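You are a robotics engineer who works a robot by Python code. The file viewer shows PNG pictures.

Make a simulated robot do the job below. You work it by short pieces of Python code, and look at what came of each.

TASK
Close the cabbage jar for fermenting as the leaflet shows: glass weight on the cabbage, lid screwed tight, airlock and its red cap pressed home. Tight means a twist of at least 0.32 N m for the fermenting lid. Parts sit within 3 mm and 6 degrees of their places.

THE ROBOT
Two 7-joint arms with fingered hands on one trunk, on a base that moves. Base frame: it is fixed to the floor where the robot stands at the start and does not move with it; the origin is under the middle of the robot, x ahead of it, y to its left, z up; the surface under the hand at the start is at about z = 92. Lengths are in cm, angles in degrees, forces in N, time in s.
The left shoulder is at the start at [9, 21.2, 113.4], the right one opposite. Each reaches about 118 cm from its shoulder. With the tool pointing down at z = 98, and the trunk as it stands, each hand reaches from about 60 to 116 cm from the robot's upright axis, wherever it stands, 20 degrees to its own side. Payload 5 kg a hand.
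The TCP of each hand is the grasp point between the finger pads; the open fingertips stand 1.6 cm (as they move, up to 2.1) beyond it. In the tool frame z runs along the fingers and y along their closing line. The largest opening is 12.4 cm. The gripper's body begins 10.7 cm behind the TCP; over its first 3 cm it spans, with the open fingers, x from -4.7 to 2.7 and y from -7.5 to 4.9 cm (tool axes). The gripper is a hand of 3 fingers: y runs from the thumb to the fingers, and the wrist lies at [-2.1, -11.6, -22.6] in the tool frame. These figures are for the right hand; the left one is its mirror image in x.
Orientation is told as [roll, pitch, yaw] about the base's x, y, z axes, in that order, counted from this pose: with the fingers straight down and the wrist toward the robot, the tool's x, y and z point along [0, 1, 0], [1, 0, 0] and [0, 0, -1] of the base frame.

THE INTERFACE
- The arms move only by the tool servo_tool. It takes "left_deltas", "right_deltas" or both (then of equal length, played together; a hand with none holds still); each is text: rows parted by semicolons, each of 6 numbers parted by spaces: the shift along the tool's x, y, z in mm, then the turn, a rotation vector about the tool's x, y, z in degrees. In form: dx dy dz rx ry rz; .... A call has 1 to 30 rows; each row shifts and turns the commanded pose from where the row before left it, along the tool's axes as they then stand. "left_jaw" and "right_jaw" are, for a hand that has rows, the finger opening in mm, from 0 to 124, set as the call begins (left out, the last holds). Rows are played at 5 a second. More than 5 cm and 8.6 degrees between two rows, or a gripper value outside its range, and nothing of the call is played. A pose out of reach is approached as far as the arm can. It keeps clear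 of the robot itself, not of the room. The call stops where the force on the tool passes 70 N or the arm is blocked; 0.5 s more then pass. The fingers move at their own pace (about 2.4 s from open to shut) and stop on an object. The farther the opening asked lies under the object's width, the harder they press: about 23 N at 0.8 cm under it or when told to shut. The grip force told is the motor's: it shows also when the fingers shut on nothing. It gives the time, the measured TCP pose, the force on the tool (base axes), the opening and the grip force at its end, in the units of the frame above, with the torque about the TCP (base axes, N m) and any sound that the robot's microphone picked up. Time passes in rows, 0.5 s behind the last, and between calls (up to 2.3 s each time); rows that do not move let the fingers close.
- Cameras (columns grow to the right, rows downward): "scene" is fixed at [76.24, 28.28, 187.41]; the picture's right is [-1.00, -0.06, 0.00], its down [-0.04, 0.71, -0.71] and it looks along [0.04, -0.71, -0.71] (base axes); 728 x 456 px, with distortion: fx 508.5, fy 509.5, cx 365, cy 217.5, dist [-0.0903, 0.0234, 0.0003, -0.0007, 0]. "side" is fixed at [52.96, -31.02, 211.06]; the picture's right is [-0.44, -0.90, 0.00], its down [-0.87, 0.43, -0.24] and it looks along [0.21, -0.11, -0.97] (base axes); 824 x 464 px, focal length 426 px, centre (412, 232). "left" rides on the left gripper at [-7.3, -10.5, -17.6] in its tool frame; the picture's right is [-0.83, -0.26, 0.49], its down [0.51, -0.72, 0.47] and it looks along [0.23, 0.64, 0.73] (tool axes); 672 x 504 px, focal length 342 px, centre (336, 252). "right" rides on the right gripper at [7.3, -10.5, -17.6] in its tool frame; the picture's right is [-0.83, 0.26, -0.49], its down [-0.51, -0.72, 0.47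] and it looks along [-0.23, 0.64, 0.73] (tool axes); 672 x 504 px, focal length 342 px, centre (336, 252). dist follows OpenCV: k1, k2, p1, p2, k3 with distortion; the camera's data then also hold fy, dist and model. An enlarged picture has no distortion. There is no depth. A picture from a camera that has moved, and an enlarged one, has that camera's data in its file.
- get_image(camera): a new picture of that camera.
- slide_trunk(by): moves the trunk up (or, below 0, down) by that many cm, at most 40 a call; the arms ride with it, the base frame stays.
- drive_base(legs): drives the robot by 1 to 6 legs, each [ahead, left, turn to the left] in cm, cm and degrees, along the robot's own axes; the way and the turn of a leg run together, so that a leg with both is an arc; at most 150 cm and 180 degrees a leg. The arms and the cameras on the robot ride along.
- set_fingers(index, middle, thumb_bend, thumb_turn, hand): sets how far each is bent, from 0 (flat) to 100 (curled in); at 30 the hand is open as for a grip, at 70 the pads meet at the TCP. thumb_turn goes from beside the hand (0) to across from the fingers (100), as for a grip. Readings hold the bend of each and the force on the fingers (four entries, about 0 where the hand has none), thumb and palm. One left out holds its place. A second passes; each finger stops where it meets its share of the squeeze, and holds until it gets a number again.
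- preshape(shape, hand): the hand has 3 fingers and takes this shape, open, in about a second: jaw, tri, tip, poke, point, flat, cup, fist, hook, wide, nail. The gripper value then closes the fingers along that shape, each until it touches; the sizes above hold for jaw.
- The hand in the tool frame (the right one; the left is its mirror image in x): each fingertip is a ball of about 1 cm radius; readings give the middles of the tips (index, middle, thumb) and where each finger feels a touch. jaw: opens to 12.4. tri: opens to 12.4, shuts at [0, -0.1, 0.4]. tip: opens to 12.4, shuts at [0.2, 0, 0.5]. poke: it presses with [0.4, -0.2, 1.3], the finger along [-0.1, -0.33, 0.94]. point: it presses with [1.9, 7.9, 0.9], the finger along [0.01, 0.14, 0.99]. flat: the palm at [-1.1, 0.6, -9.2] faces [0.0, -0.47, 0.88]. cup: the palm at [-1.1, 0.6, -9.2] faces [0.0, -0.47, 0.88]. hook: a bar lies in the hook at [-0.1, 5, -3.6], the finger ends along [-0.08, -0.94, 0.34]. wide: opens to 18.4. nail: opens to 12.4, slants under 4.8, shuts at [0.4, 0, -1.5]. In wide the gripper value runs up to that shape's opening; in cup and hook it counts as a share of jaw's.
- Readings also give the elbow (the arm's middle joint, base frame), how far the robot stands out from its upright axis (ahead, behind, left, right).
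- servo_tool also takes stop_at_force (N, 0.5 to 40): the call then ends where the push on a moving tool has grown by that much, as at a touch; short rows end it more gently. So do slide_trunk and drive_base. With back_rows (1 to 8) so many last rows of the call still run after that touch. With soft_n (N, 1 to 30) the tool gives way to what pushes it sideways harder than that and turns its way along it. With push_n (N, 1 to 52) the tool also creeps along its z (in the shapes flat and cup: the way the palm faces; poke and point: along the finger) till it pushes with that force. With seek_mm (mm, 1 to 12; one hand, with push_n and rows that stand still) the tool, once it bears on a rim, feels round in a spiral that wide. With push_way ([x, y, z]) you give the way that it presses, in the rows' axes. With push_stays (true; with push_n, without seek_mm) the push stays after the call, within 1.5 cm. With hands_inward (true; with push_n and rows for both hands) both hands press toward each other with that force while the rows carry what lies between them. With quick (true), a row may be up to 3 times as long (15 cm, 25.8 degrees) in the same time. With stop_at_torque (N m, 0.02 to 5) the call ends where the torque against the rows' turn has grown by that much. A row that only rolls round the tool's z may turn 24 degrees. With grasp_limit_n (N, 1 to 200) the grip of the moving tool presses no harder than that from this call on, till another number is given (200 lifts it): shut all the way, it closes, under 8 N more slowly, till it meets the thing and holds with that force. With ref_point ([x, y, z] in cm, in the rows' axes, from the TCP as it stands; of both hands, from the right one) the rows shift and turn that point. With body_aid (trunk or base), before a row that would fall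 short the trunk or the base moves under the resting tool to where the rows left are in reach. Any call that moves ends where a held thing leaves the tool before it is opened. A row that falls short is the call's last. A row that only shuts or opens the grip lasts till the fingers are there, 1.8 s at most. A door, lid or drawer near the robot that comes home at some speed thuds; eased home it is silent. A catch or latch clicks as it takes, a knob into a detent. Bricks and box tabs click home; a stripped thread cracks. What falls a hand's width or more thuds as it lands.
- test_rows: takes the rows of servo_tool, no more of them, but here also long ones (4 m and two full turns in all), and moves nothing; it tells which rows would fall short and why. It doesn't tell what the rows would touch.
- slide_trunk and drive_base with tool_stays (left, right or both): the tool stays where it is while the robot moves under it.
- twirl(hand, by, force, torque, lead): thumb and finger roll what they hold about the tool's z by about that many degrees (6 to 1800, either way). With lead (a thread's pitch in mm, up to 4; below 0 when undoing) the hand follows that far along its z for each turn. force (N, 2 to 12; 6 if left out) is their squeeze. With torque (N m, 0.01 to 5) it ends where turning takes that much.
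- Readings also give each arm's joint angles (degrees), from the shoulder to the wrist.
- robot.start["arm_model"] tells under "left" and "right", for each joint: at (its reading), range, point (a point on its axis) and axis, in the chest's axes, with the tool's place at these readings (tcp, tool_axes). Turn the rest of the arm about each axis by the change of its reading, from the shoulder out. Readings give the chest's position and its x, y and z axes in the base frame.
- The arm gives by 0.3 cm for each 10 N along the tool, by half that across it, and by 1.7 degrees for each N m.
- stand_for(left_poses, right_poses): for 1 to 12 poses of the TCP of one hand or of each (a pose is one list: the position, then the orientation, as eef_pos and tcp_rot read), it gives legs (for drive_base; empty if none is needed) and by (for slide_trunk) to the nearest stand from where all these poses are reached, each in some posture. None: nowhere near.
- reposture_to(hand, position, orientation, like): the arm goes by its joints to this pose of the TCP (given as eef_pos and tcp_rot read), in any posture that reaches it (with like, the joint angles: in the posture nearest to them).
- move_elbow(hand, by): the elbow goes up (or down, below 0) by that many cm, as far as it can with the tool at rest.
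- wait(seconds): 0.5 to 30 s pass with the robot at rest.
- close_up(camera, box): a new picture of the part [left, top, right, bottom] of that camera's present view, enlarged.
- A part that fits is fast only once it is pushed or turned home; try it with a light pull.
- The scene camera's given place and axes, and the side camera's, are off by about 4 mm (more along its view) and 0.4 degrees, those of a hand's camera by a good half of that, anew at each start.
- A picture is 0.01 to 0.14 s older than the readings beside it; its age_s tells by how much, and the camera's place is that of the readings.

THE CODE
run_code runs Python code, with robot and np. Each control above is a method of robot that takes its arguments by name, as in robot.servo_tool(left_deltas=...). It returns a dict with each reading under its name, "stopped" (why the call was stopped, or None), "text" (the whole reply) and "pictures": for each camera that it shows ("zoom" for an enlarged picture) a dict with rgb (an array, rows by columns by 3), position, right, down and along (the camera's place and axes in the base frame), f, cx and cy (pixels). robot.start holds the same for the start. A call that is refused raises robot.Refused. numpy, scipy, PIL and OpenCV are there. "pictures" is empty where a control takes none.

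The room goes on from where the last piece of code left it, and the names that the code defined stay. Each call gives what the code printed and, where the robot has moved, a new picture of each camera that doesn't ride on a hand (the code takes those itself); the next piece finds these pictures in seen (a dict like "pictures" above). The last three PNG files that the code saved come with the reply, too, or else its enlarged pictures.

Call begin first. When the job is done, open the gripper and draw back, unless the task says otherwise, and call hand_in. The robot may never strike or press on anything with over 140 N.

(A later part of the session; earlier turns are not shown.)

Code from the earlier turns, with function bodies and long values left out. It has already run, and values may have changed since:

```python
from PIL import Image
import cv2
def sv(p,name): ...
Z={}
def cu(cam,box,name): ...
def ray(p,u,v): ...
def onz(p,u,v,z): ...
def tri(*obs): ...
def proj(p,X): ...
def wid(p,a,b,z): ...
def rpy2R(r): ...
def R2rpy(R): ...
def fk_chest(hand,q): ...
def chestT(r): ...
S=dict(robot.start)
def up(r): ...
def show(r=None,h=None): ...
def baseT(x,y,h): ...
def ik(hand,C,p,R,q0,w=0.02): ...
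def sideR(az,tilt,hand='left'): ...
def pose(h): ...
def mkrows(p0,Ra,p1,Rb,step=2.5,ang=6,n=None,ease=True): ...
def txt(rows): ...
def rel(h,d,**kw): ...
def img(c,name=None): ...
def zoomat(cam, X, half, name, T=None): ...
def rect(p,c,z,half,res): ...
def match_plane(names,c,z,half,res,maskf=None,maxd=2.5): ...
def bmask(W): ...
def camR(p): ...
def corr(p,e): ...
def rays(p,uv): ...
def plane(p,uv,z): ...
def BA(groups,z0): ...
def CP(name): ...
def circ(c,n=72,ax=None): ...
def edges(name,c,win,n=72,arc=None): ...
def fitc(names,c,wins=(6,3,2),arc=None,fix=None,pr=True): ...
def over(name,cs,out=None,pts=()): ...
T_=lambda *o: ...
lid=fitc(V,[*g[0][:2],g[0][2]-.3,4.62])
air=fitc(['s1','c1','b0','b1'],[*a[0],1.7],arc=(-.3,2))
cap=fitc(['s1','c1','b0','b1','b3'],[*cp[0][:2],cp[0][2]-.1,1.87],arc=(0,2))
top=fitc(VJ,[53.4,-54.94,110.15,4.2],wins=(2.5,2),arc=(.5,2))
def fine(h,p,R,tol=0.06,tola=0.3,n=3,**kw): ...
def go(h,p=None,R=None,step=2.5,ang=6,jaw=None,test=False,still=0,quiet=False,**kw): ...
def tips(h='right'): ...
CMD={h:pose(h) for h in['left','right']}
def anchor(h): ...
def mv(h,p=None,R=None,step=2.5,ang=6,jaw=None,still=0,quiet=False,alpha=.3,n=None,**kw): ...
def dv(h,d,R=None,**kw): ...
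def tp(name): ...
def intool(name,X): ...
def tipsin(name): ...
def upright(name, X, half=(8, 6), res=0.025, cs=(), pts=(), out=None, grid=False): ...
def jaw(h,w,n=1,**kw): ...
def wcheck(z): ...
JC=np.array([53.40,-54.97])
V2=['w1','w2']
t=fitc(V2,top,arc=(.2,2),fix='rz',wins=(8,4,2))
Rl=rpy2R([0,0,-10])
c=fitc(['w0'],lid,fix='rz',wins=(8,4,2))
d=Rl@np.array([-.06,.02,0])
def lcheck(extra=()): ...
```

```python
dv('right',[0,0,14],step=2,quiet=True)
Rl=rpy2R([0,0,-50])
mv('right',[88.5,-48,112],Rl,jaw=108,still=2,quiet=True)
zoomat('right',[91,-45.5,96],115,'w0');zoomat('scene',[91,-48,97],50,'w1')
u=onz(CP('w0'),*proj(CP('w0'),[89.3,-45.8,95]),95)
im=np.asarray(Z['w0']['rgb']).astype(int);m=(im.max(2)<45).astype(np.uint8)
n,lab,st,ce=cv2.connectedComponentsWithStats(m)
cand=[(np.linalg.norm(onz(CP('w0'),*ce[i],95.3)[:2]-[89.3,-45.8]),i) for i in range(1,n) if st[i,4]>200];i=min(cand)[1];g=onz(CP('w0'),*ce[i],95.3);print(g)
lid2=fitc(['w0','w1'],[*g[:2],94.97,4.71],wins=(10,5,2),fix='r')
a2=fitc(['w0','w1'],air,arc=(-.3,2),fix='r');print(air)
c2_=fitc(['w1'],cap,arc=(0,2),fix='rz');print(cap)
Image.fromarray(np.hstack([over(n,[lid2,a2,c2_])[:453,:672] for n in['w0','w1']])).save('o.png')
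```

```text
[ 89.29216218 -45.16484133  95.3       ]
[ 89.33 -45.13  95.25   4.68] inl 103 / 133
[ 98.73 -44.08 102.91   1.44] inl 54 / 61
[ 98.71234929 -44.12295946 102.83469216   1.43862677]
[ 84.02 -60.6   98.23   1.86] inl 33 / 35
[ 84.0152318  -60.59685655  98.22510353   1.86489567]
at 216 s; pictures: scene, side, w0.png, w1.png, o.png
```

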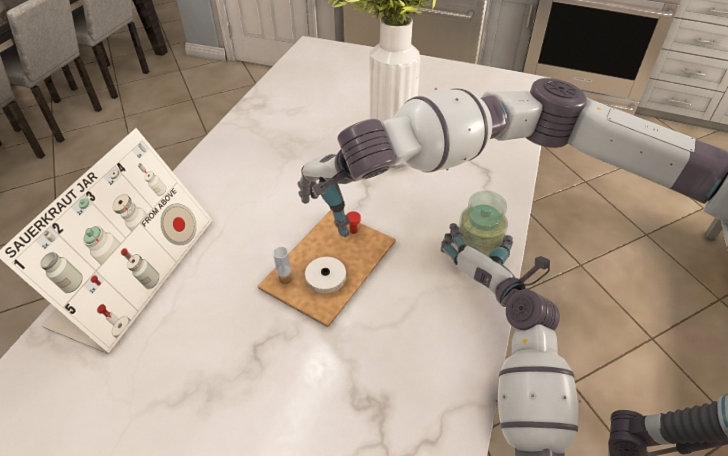

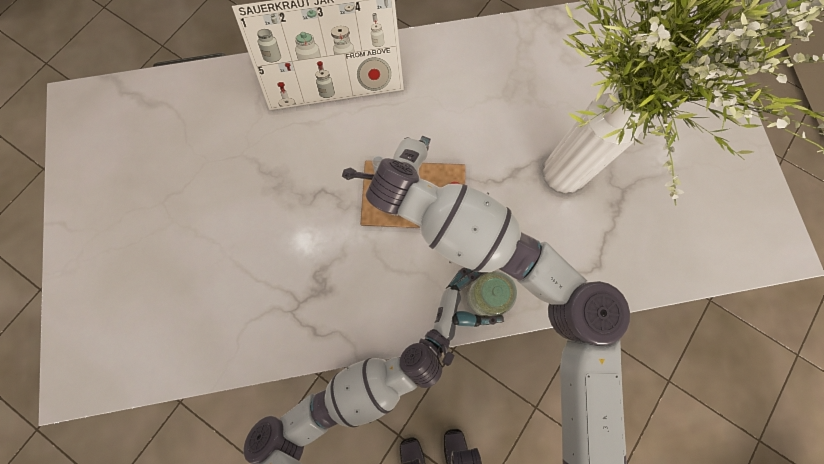

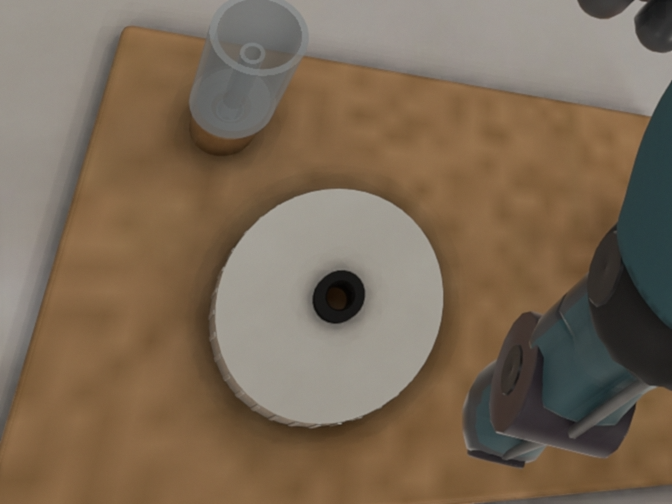

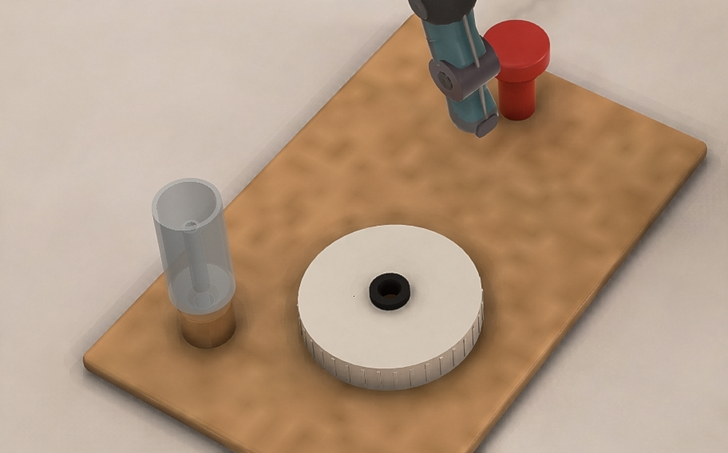

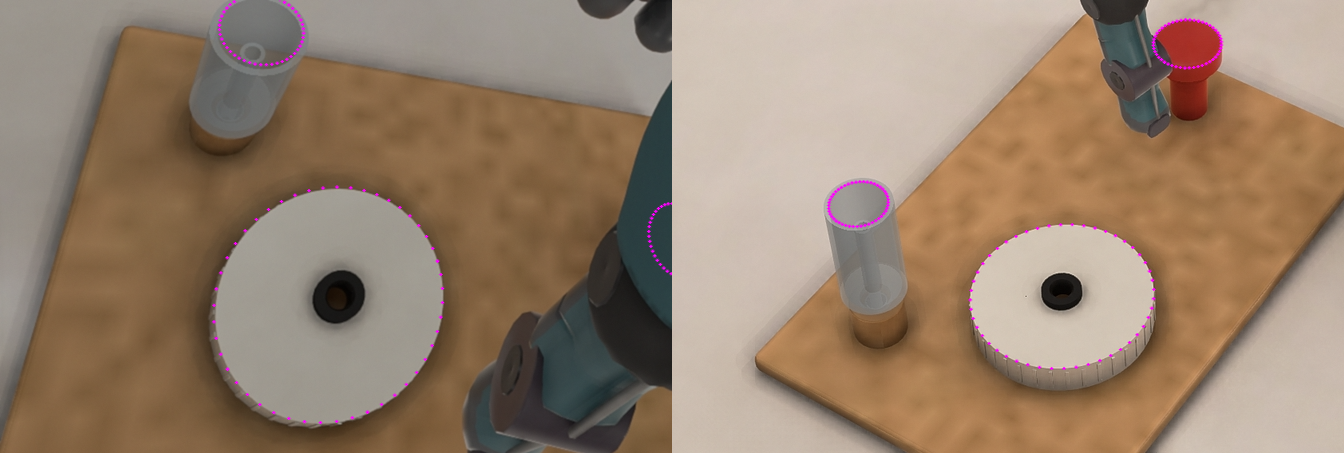

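```python
mv('right',[89.3,-45.25,99],Rl,step=1.5,still=2,quiet=True)
zoomat('right',[89.3,-45.2,95],95,'w0')
c=fitc(['w0'],[89.3,-45.25,94.97,4.71],fix='rz',wins=(10,4,2));e=intool('w0',c);print('in tool',e,tp('w0')[0])
c_=fitc(['w0'],c,fix='r',wins=(4,2));
d=Rl@np.array([e[0]-.0,e[1],0])
mv('right',[*(CMD['right'][0]+d)[:2],94.75],Rl,step=.4,still=2,stop_at_force=3.5,alpha=0)
zoomat('right',[89.3,-45.2,95],110,'w0');zoomat('left',[89.3,-45.2,96],75,'l0');zoomat('scene',[89.3,-45.2,97],40,'w1')
c=fitc(['w0'],c,fix='rz',wins=(10,4,2));print('in tool',intool('w0',c),tp('w0')[0])
over('w0',[c],'w0.png',pts=tipsin('w0'));over('w1',[c],'w1.png',pts=tipsin('w0'));upright('l0',[*c[:2],96],half=(10,5),res=.025,out='l0.png',grid=True);
```

```text
[ 89.46 -45.4   94.97   4.72] inl 48 / 48
in tool [-0.16  0.15  4.08] [ 89.49302004 -45.17489859  99.05041052]
[ 89.45 -45.39  94.98   4.72] inl 48 / 48
stopped None t 221.7
right pos [89.35, -45.35, 94.78] rot [-0.2, 0.0, -50.0] F [0.6, 0.0, -0.3] T [0.0, -0.02, 0.0] w 10.89 g 0.0
   q [109.5, 15.4, -88.7, 68.1, 47.1, -86.1, 89.2] elb [42.96, -61.44, 119.73] ff [0.0, 0.2, 0.1, 0.1, 0.1, 0.0] tips [[1.18, 6.32, 0.46], [-1.23, 6.46, 0.55], [-0.06, -6.52, 0.37]]
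[ 89.34 -45.43  94.97   4.72] inl 40 / 40
in tool [-0.03 -0.09 -0.21] [ 89.4143912  -45.48681244  94.76423191]
at 222 s; pictures: scene, side, w0.png, w1.png, l0.png
```

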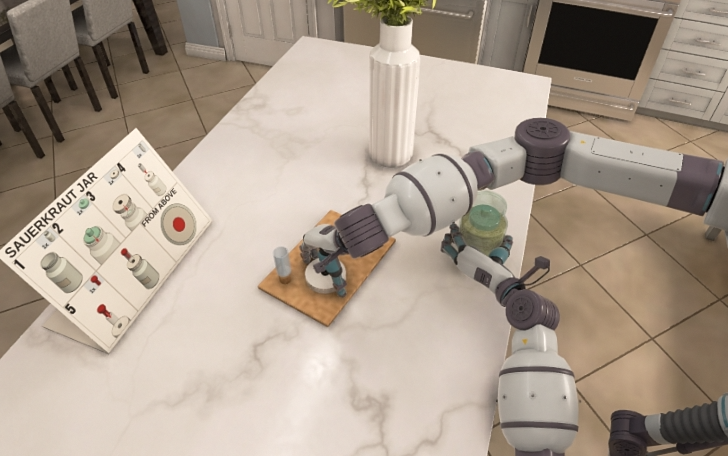

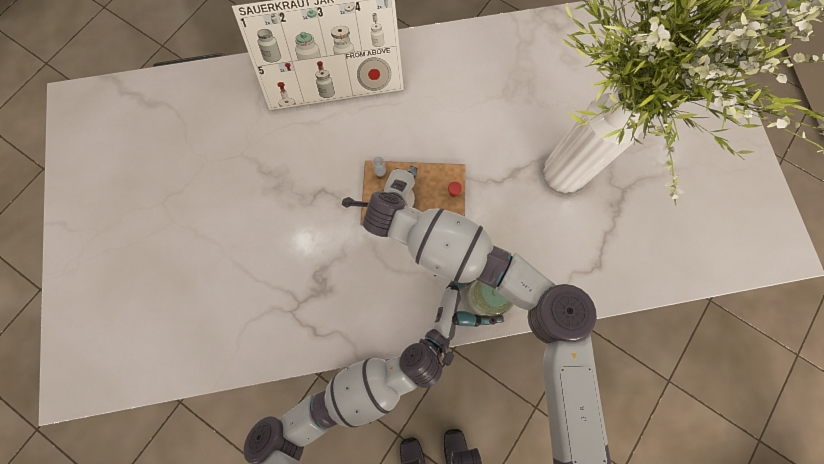

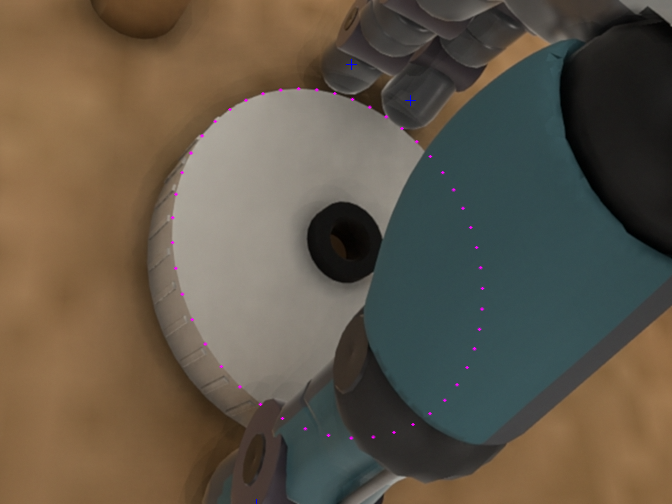

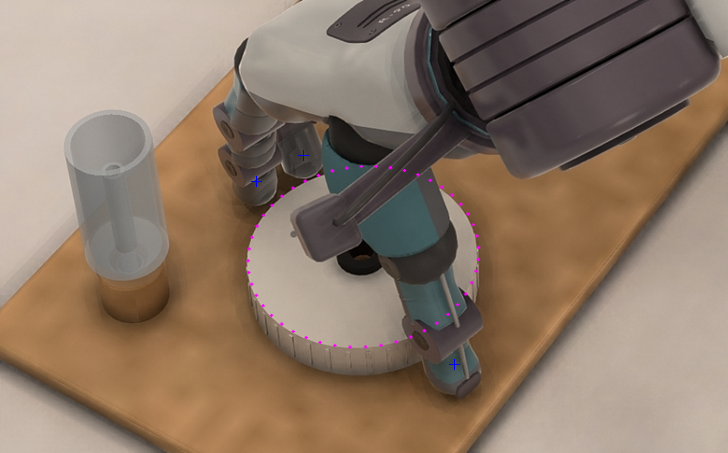

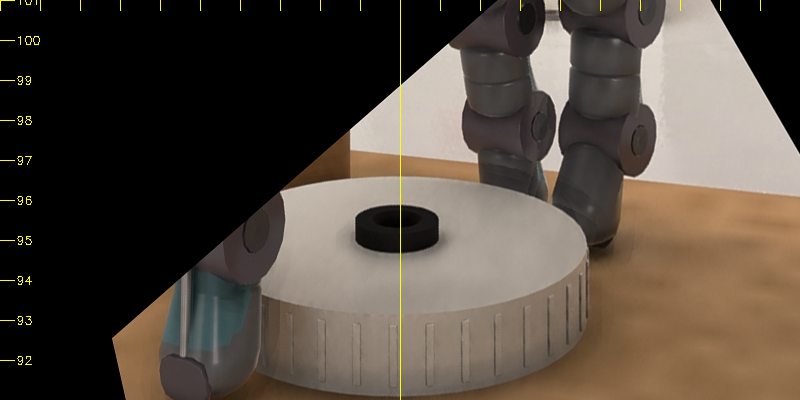

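```python
def lidtool():
    zoomat('right',CMD['right'][0],110,'w0');p,R=tp('w0')
    c=fitc(['w0'],[*(p+R@np.array([0,0,-.2])),4.71],fix='rz',wins=(14,5,2),pr=False);return intool('w0',c)
for w in(100,96,92,88):
    r=jaw('right',w,2,grasp_limit_n=16);e=lidtool()
    print(w,r['right_gripper_width'],r['right_grip_force'],r['right_finger forces'],r['right_fingertips'],r.get('right_touch'),r['right_wrist_force'],'lid',e)
    if abs(e[0])>.4:break
```

```text
100 10.14 0.0 [0.0, 0.2, 0.0, 0.0, 0.1, 0.1] [[1.19, 6.02, 0.41], [-1.18, 6.19, 0.61], [0.06, -6.13, 0.38]] None [-0.6, -0.5, 0.2] lid [ 0.03  0.33 -0.2 ]
96 9.64 0.0 [0.1, 0.1, 0.0, 0.1, 0.1, 0.0] [[1.21, 5.83, 0.48], [-1.25, 5.78, 0.53], [-0.05, -6.05, 0.41]] None [-0.5, 0.6, -0.2] lid [ 0.02  0.26 -0.2 ]
92 9.25 0.2 [0.0, 0.1, 0.0, 0.0, 0.0, 0.0] [[1.22, 5.47, 0.54], [-1.19, 5.53, 0.54], [0.01, -5.69, 0.45]] None [-0.7, -0.1, -0.6] lid [ 0.02  0.16 -0.2 ]
88 8.81 3.5 [1.8, 2.3, 0.0, 0.0, 3.2, 0.0] [[1.19, 5.34, 0.56], [-1.25, 5.31, 0.47], [-0.01, -5.51, 0.46]] [[1.14, 4.54, 0.5], [-1.15, 4.89, 0.78], [0.21, -4.58, 0.31]] [0.4, 0.5, 0.5] lid [ 0.04  0.12 -0.2 ]
at 226 s; pictures: scene, side, w0.png
```

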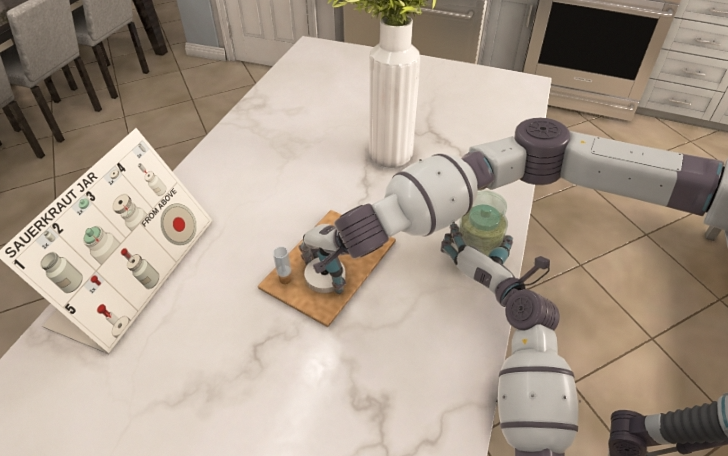

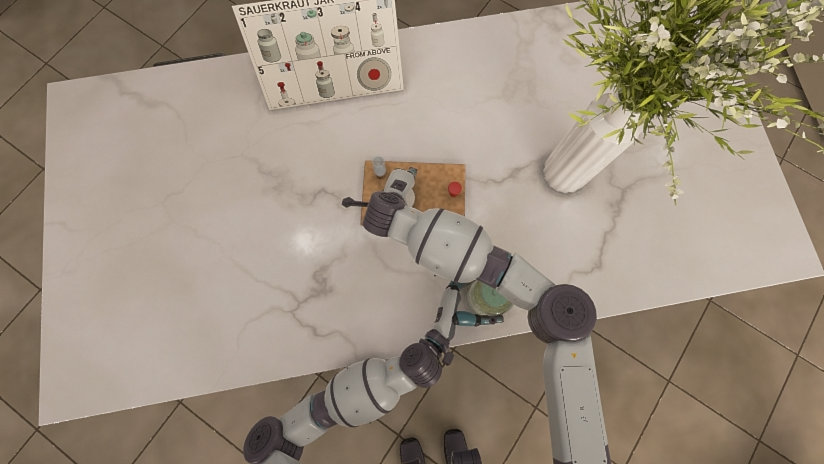

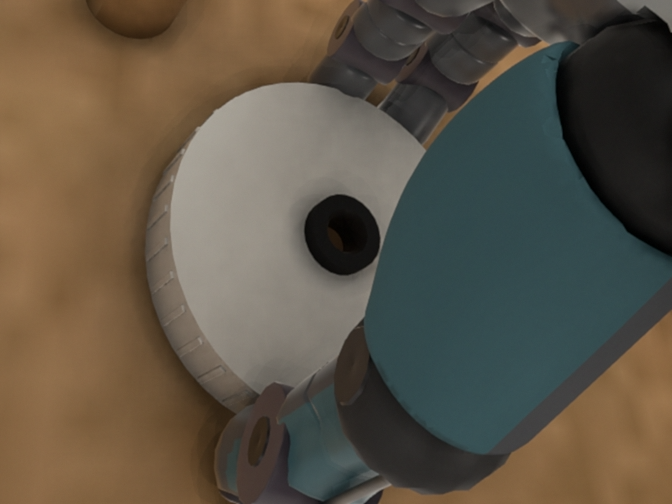

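```python
for w in(84.5,81):
    r=jaw('right',w,2,grasp_limit_n=16);e=lidtool()
    print(w,r['right_gripper_width'],r['right_grip_force'],r['right_finger forces'],r['right_fingertips'],r.get('right_touch'),r['right_wrist_force'],'lid',e)
    if abs(e[0])>.4:break
r=up(robot.wait(seconds=2));e=lidtool();print(r['right_gripper_width'],r['right_grip_force'],r['right_finger forces'],r['right_fingertips'],r.get('right_touch'),r['right_wrist_force'],'lid',e)
```

```text
84.5 8.66 10.4 [6.1, 6.1, 0.0, 0.1, 11.8, 0.0] [[1.27, 5.15, 0.49], [-1.21, 5.25, 0.5], [0.09, -5.33, 0.45]] [[1.07, 4.45, 0.44], [-1.13, 4.47, 0.6], [0.25, -4.59, 0.31]] [-0.3, -0.6, 0.8] lid [ 0.06  0.1  -0.2 ]
81 8.56 14.5 [7.0, 7.0, 0.0, 0.0, 13.4, 0.0] [[1.16, 5.14, 0.55], [-1.31, 5.26, 0.49], [0.09, -5.33, 0.45]] [[1.05, 4.52, 0.58], [-1.12, 4.49, 0.48], [0.25, -4.66, 0.37]] [0.2, 0.3, 0.3] lid [ 0.06  0.09 -0.2 ]
8.56 13.7 [6.9, 7.0, 0.0, 0.0, 13.3, 0.0] [[1.16, 5.14, 0.55], [-1.31, 5.26, 0.49], [0.09, -5.33, 0.45]] [[1.1, 4.49, 0.5], [-1.1, 4.46, 0.44], [0.15, -4.57, 0.26]] [-0.2, -0.8, -0.3] lid [ 0.04  0.08 -0.2 ]
at 230 s; pictures: scene, side, w0.png
```

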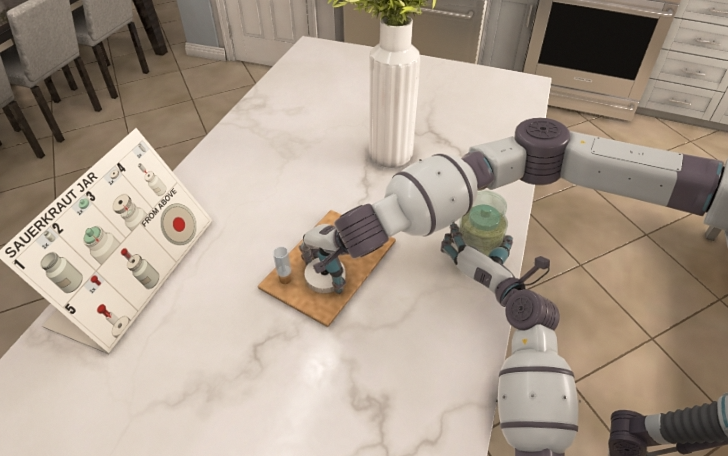

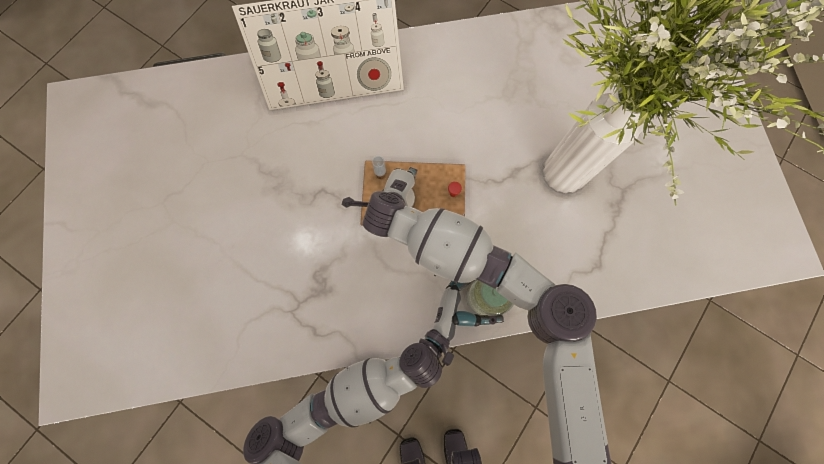

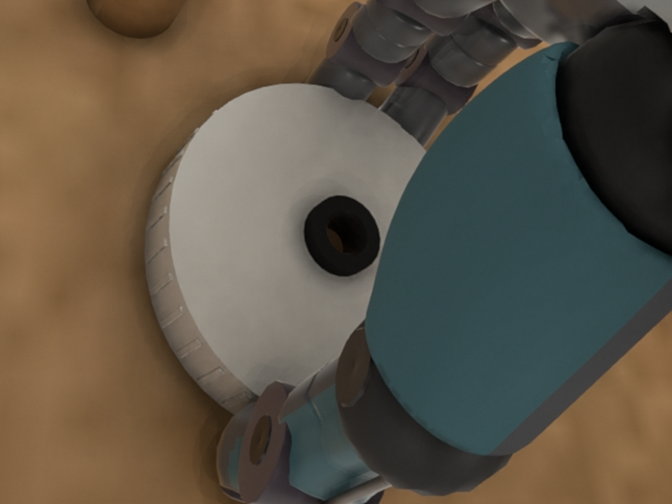

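```python
dv('right',[0,0,3],step=.5,still=2,alpha=.2);e=lidtool();print(e)
if abs(e[0])<.3 and S['right_gripper_width']>8.3:
    dv('right',[0,0,20],step=1.5,quiet=True)
    RA=rpy2R([0,0,20])
    mv('right',[*JC,117.5],RA,step=2,ang=5,still=2)
    c=lcheck([top]);zoomat('left',[*JC,113],130,'l0');upright('l0',[*JC,113],half=(8,7),res=.02,out='u.png',grid=True)
```

```text
stopped None t 231.9
right pos [89.33, -45.31, 97.7] rot [-0.2, 0.0, -50.0] F [0.0, -0.1, 0.7] T [0.0, 0.0, 0.01] w 8.56 g 13.7
   q [110.9, 15.5, -87.2, 68.8, 47.9, -88.1, 88.1] elb [43.38, -61.64, 120.84] ff [6.8, 6.8, 0.0, 0.1, 13.3, 0.0] tips [[1.16, 5.14, 0.55], [-1.31, 5.26, 0.49], [0.09, -5.33, 0.45]]
[ 0.04  0.08 -0.2 ]
stopped None t 240.2
right pos [53.31, -54.83, 117.5] rot [-0.1, 0.1, 19.9] F [-0.7, -0.4, -1.0] T [0.0, -0.01, 0.0] w 8.55 g 13.0
   q [116.7, 66.6, -70.0, 123.8, 87.4, -72.8, 23.3] elb [10.02, -87.04, 126.51] ff [6.6, 6.2, 0.1, 0.0, 12.3, 0.0] tips [[1.16, 5.14, 0.55], [-1.31, 5.26, 0.49], [0.02, -5.43, 0.36]]
[ 53.63 -54.66 117.49   4.71] inl 32 / 35
in tool [0.01 0.33 0.09]
[ 53.39 -55.07 117.49   4.71] inl 30 / 45
at 240 s; pictures: scene, side, o.png, l0.png, u.png
```

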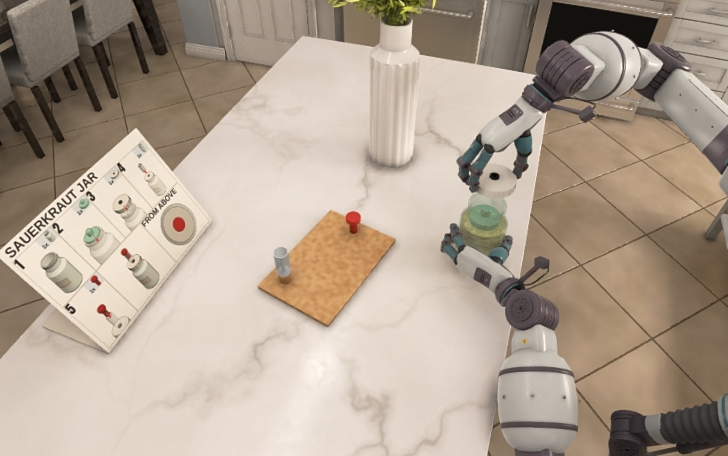

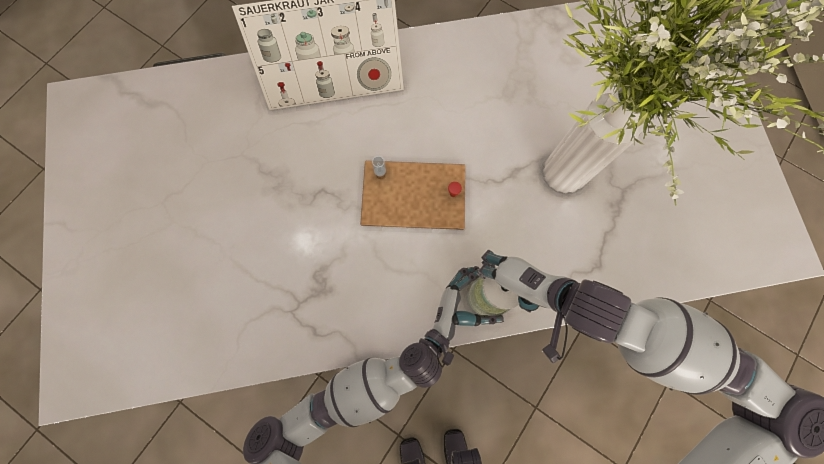

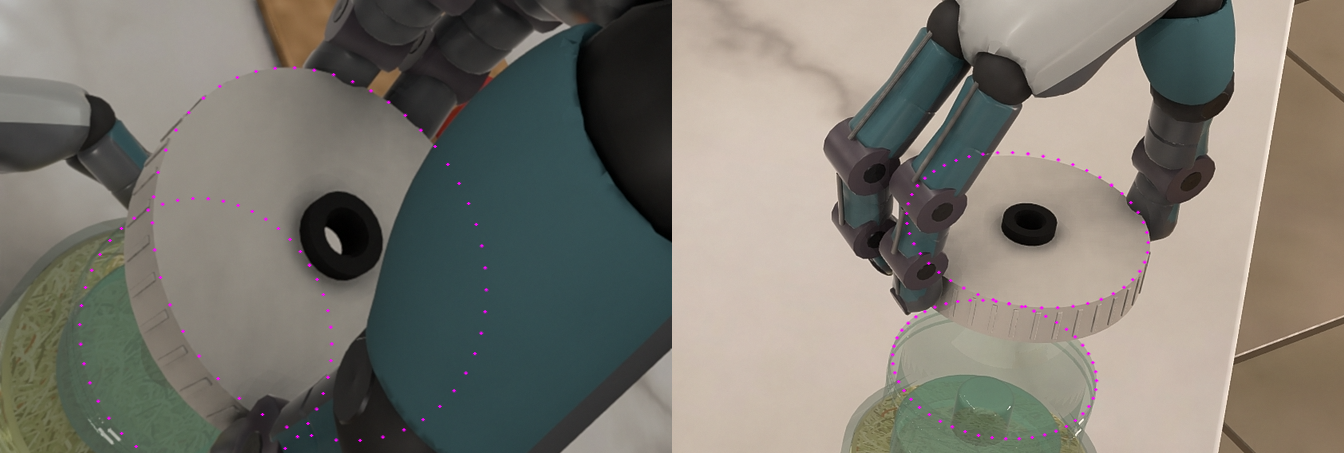

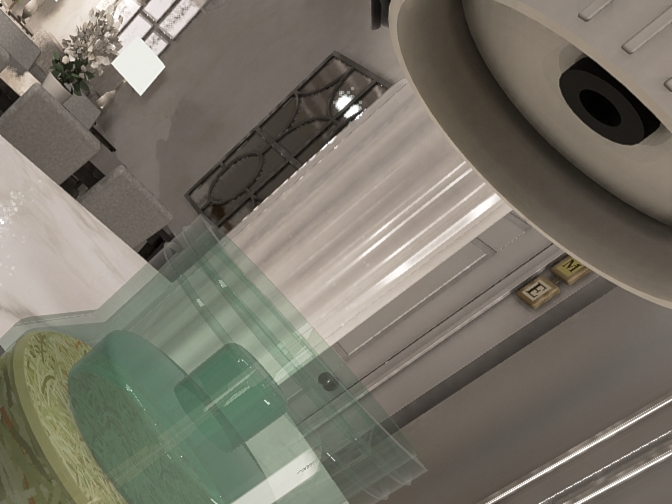

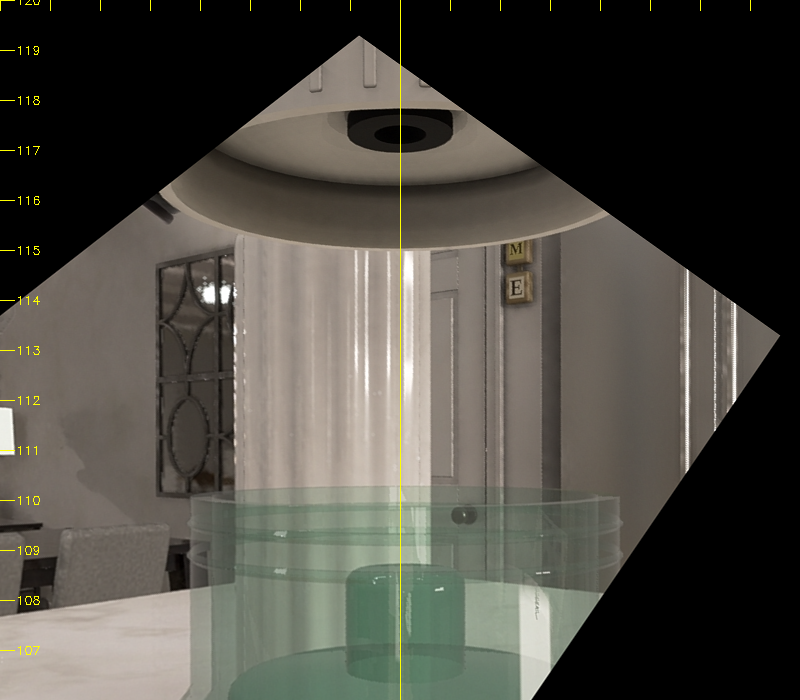

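```python
lo=np.array([.04,.09,0])
ims=[]
for yw in(0,80):
    RA=rpy2R([0,0,yw]);pj=np.r_[JC,0]-RA@lo
    mv('right',[pj[0],pj[1],114],RA,step=1,ang=6,quiet=True)
    mv('right',[pj[0],pj[1],112.5],RA,step=.5,still=2,stop_at_force=4)
    print(lidtool())
    zoomat('left',[*JC,110.5],130,'l0');ims.append(upright('l0',[*JC,111],half=(7,4),res=.015,grid=True))
Image.fromarray(np.vstack(ims)).save('u.png')
c=lcheck([top]);
```

```text
stopped None t 242.9
right pos [53.29, -54.96, 112.48] rot [0.1, -0.1, 0.1] F [-0.7, -0.6, -1.3] T [0.03, 0.0, -0.02] w 8.54 g 12.4
   q [113.5, 66.6, -72.7, 129.8, 71.4, -76.7, 48.4] elb [10.38, -86.82, 125.2] ff [6.4, 6.8, 0.0, 0.0, 12.4, 0.0] tips [[1.16, 5.14, 0.55], [-1.16, 5.22, 0.54], [-0.15, -5.37, 0.31]]
[ 0.02  0.12 -0.2 ]
stopped None t 248.7
right pos [53.45, -55.09, 112.45] rot [0.3, 0.0, 79.7] F [0.4, 0.3, -1.0] T [-0.01, 0.0, 0.0] w 8.48 g 12.4
   q [107.4, 60.0, -67.1, 107.5, 118.0, -80.9, -47.1] elb [15.08, -85.26, 122.98] ff [7.6, 7.5, 0.0, 0.1, 14.6, 0.0] tips [[1.16, 5.14, 0.55], [-1.23, 5.24, 0.41], [-0.08, -5.34, 0.4]]
[ 0.08  0.12 -0.2 ]
[ 53.48 -54.81 112.59   4.71] inl 36 / 38
in tool [ 0.07  0.19 -0.08]
[ 53.36 -55.07 112.59   4.71] inl 38 / 54
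at 249 s; pictures: scene, side, w0.png, w1.png, o.png
```

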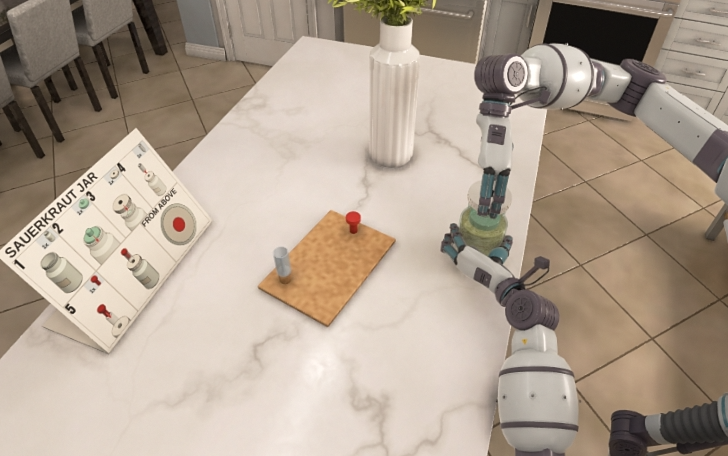

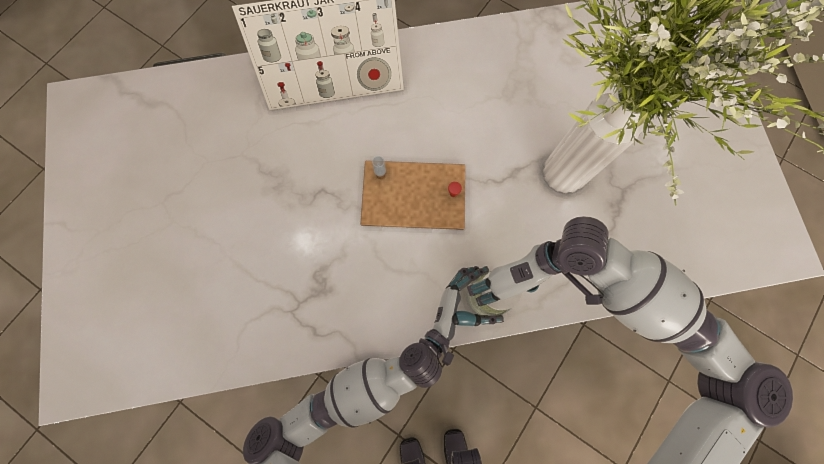

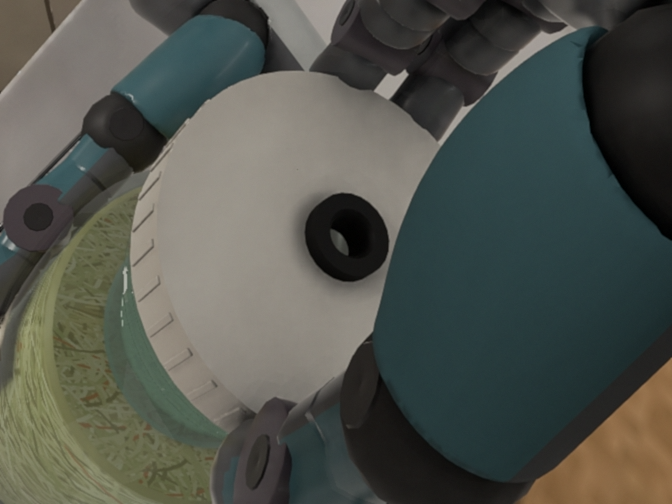

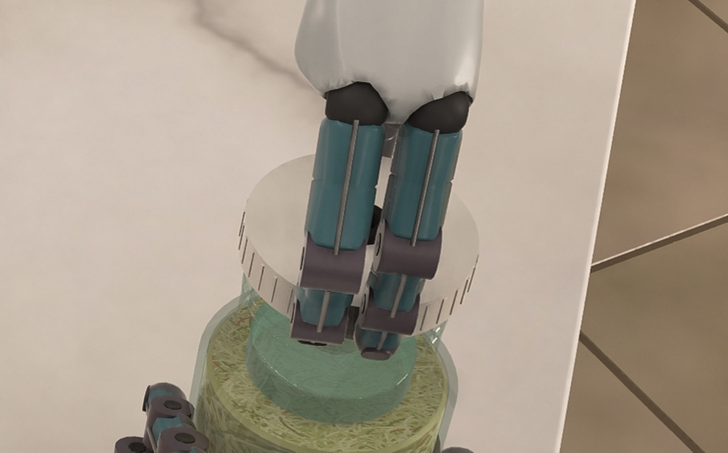

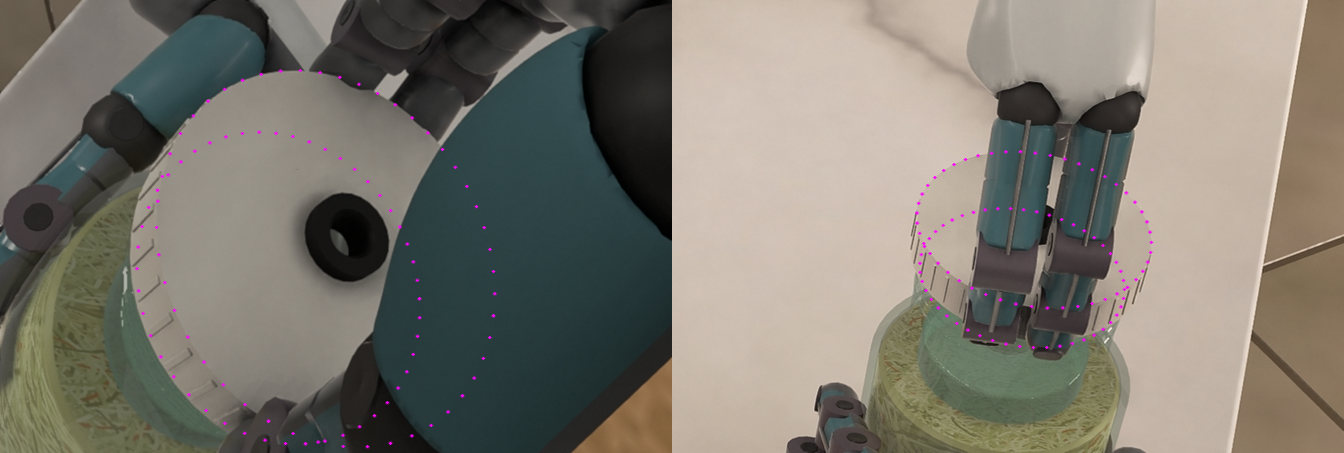

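View /workdir/runs/start0/u.png

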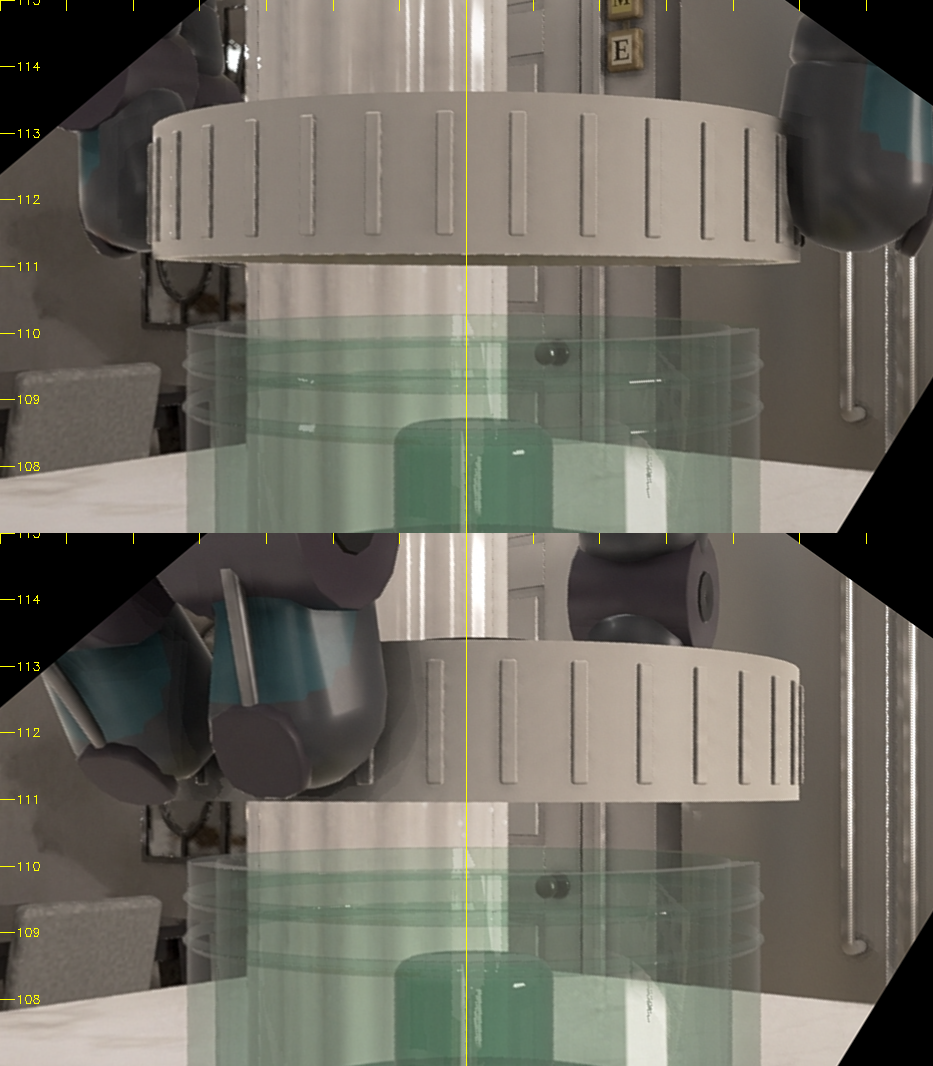

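```python
dv('right',[0,0,-2.6],step=.1,stop_at_force=3.5,alpha=0)
r=up(robot.wait(seconds=.6));show(r)
print(lidtool())
zoomat('left',[*JC,110],130,'l0');upright('l0',[*JC,110],half=(7,4),res=.015,grid=True,out='u.png');
```

```text
stopped stopped in row 22 (right hand): the force on the tool changed by as much as was asked; the commanded pose now lies on the row's line, as far along as the tool got t 253.6
right pos [53.41, -55.1, 110.82] rot [0.3, 0.0, 79.7] F [-0.3, -0.2, 0.3] T [0.01, 0.01, 0.02] w 8.68 g 16.0
   q [105.8, 60.2, -67.2, 107.9, 117.0, -79.9, -47.8] elb [14.9, -85.19, 121.76] ff [8.0, 7.5, 0.0, 0.0, 14.9, 0.0] tips [[1.16, 5.14, 0.55], [-1.23, 5.24, 0.41], [-0.08, -5.34, 0.4]]
  >> ["stopped in row 22 (right hand): the force on the tool changed by as much as was asked; the commanded pose now lies on the row's line, as far along as the tool got"]
stopped None t 254.2
left pos [53.53, -54.73, 99.5] rot [-75.0, 0.0, -10.1] F [0.6, 0.6, 0.1] T [-0.01, -0.01, -0.07] w 11.02 g 19.9
   q [63.5, 28.0, -63.3, 121.5, 3.0, -41.6, 124.8] elb [44.12, 11.72, 91.53] ff [9.8, 8.6, 0.0, 0.0, 18.2, 0.1] tips [[-0.85, 6.28, 0.57], [1.64, 6.12, 0.46], [0.06, -6.54, 0.38]]
right pos [53.41, -55.11, 110.83] rot [0.3, 0.0, 79.7] F [-0.1, -0.3, -0.2] T [0.03, 0.05, 0.05] w 8.68 g 15.8
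   q [105.8, 60.2, -67.2, 107.9, 117.0, -79.9, -47.8] elb [14.9, -85.19, 121.76] ff [8.0, 7.4, 0.1, 0.0, 15.0, 0.0] tips [[1.16, 5.14, 0.55], [-1.23, 5.24, 0.41], [-0.08, -5.34, 0.4]]
[ 0.08  0.09 -0.2 ]
at 254 s; pictures: scene, side, w0.png, l0.png, u.png
```

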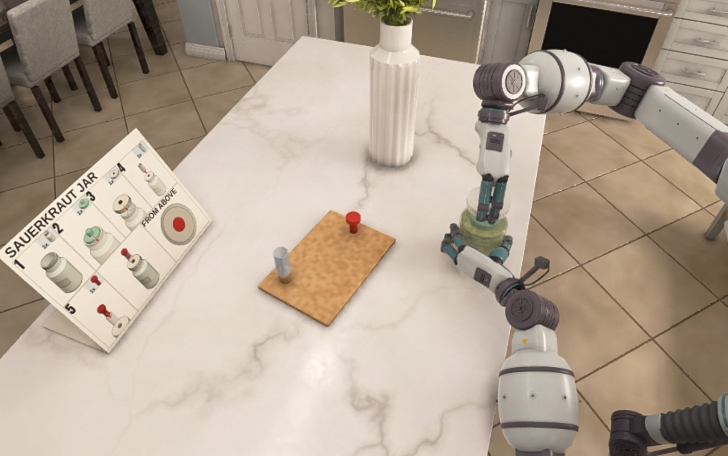

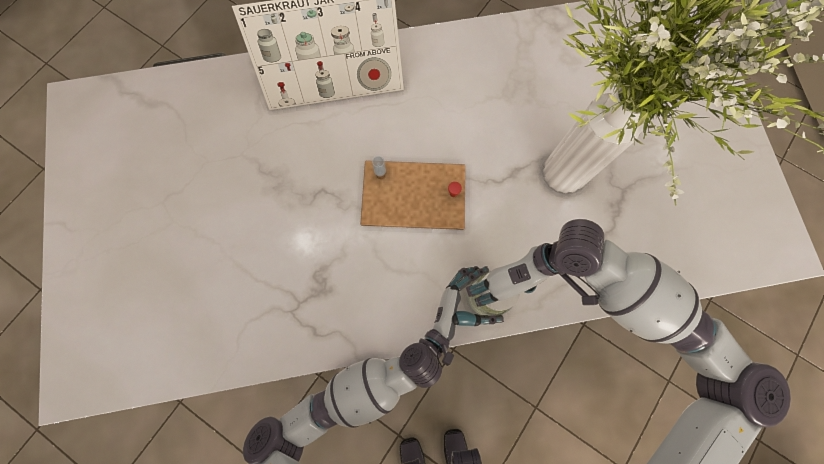

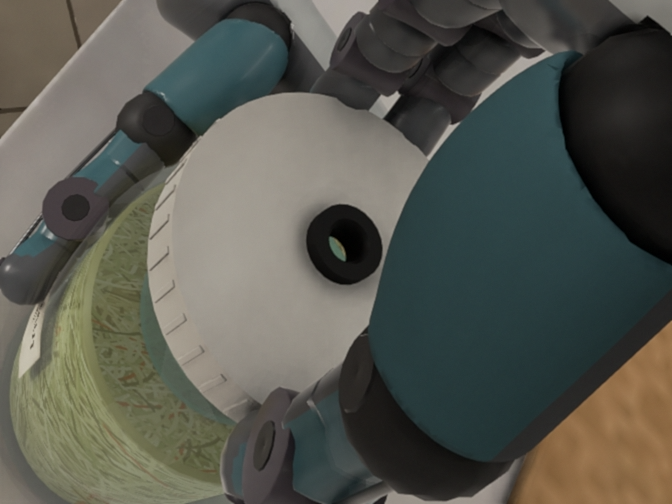

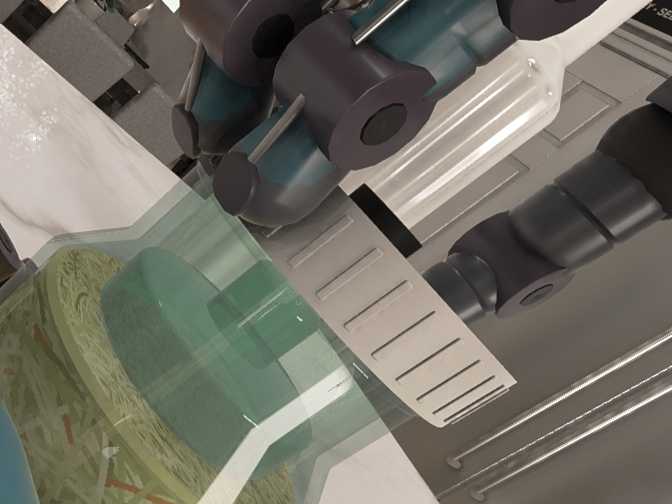

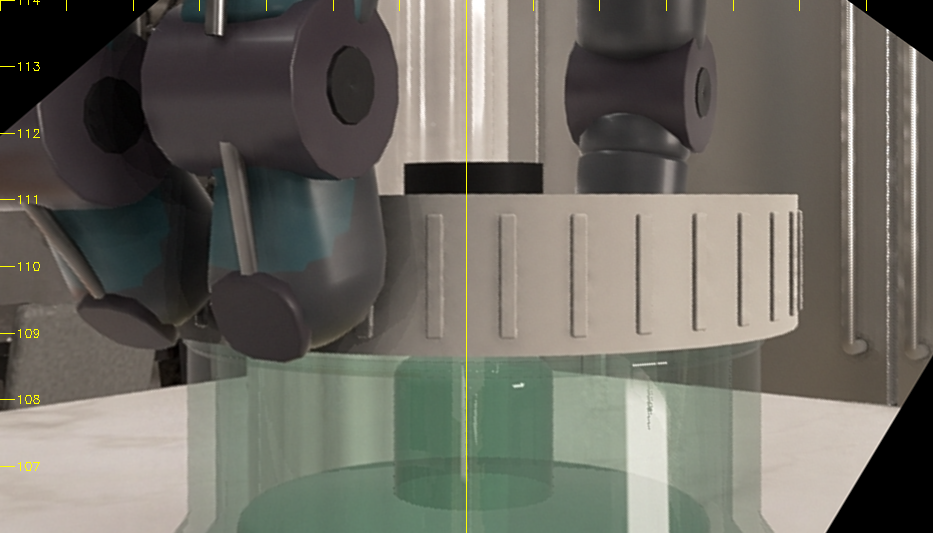

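```python
def extra(r): return [l for l in r['text'].split('\n') if not l.startswith(('left_','right_','time','trunk travel','robot x','stands out','chest '))]
def turn(deg,per=5,tq=.25,push=4,still=2,**kw):
    n=int(round(abs(deg)/per));rows=[np.r_[0,0,0,0,0,deg/n]]*n+[np.zeros(6)]*still
    a=dict(right_deltas=txt(rows),ref_point=[.05,.1,0],**kw)
    if tq:a['stop_at_torque']=tq
    if push:a['push_n']=push
    r=up(robot.servo_tool(**a));anchor('right')
    print('R',r['right_eef_pos'],r['right_tcp_rot'],'F',r['right_wrist_force'],'T',r['right_ft_torque'],'w',r['right_gripper_width'],r['right_finger forces'],'| L T',r['left_ft_torque'],'F',r['left_wrist_force'],extra(r));return r
def lview(out='u.png'):
    zoomat('left',[*JC,109.5],140,'l0');return upright('l0',[*JC,109],half=(7,4.5),res=.015,grid=True,out=out)
turn(40);print(lidtool());turn(40);print(lidtool());lview();
```

```text
R [53.3, -55.1, 110.65] [0.0, -0.2, 39.9] F [-1.0, -0.5, 5.8] T [-0.05, 0.09, 0.09] w 8.65 [7.5, 7.4, 0.1, 0.0, 15.8, 0.0] | L T [0.0, -0.02, -0.07] F [0.7, -0.5, -0.3] ["right joints allow a turn about the tool's z of: [160.0, -180.0]"]
[ 0.06  0.1  -0.2 ]
R [53.24, -55.08, 110.5] [0.2, -0.2, -0.2] F [0.3, -1.7, 4.4] T [0.04, 0.08, 0.04] w 8.63 [7.9, 7.1, 0.0, 0.0, 14.7, 0.0] | L T [0.01, -0.03, -0.06] F [0.1, 0.7, -0.2] ["right joints allow a turn about the tool's z of: [120.0, -220.0]"]
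[ 0.07  0.12 -0.2 ]
at 259 s; pictures: scene, side, w0.png, l0.png, u.png
```

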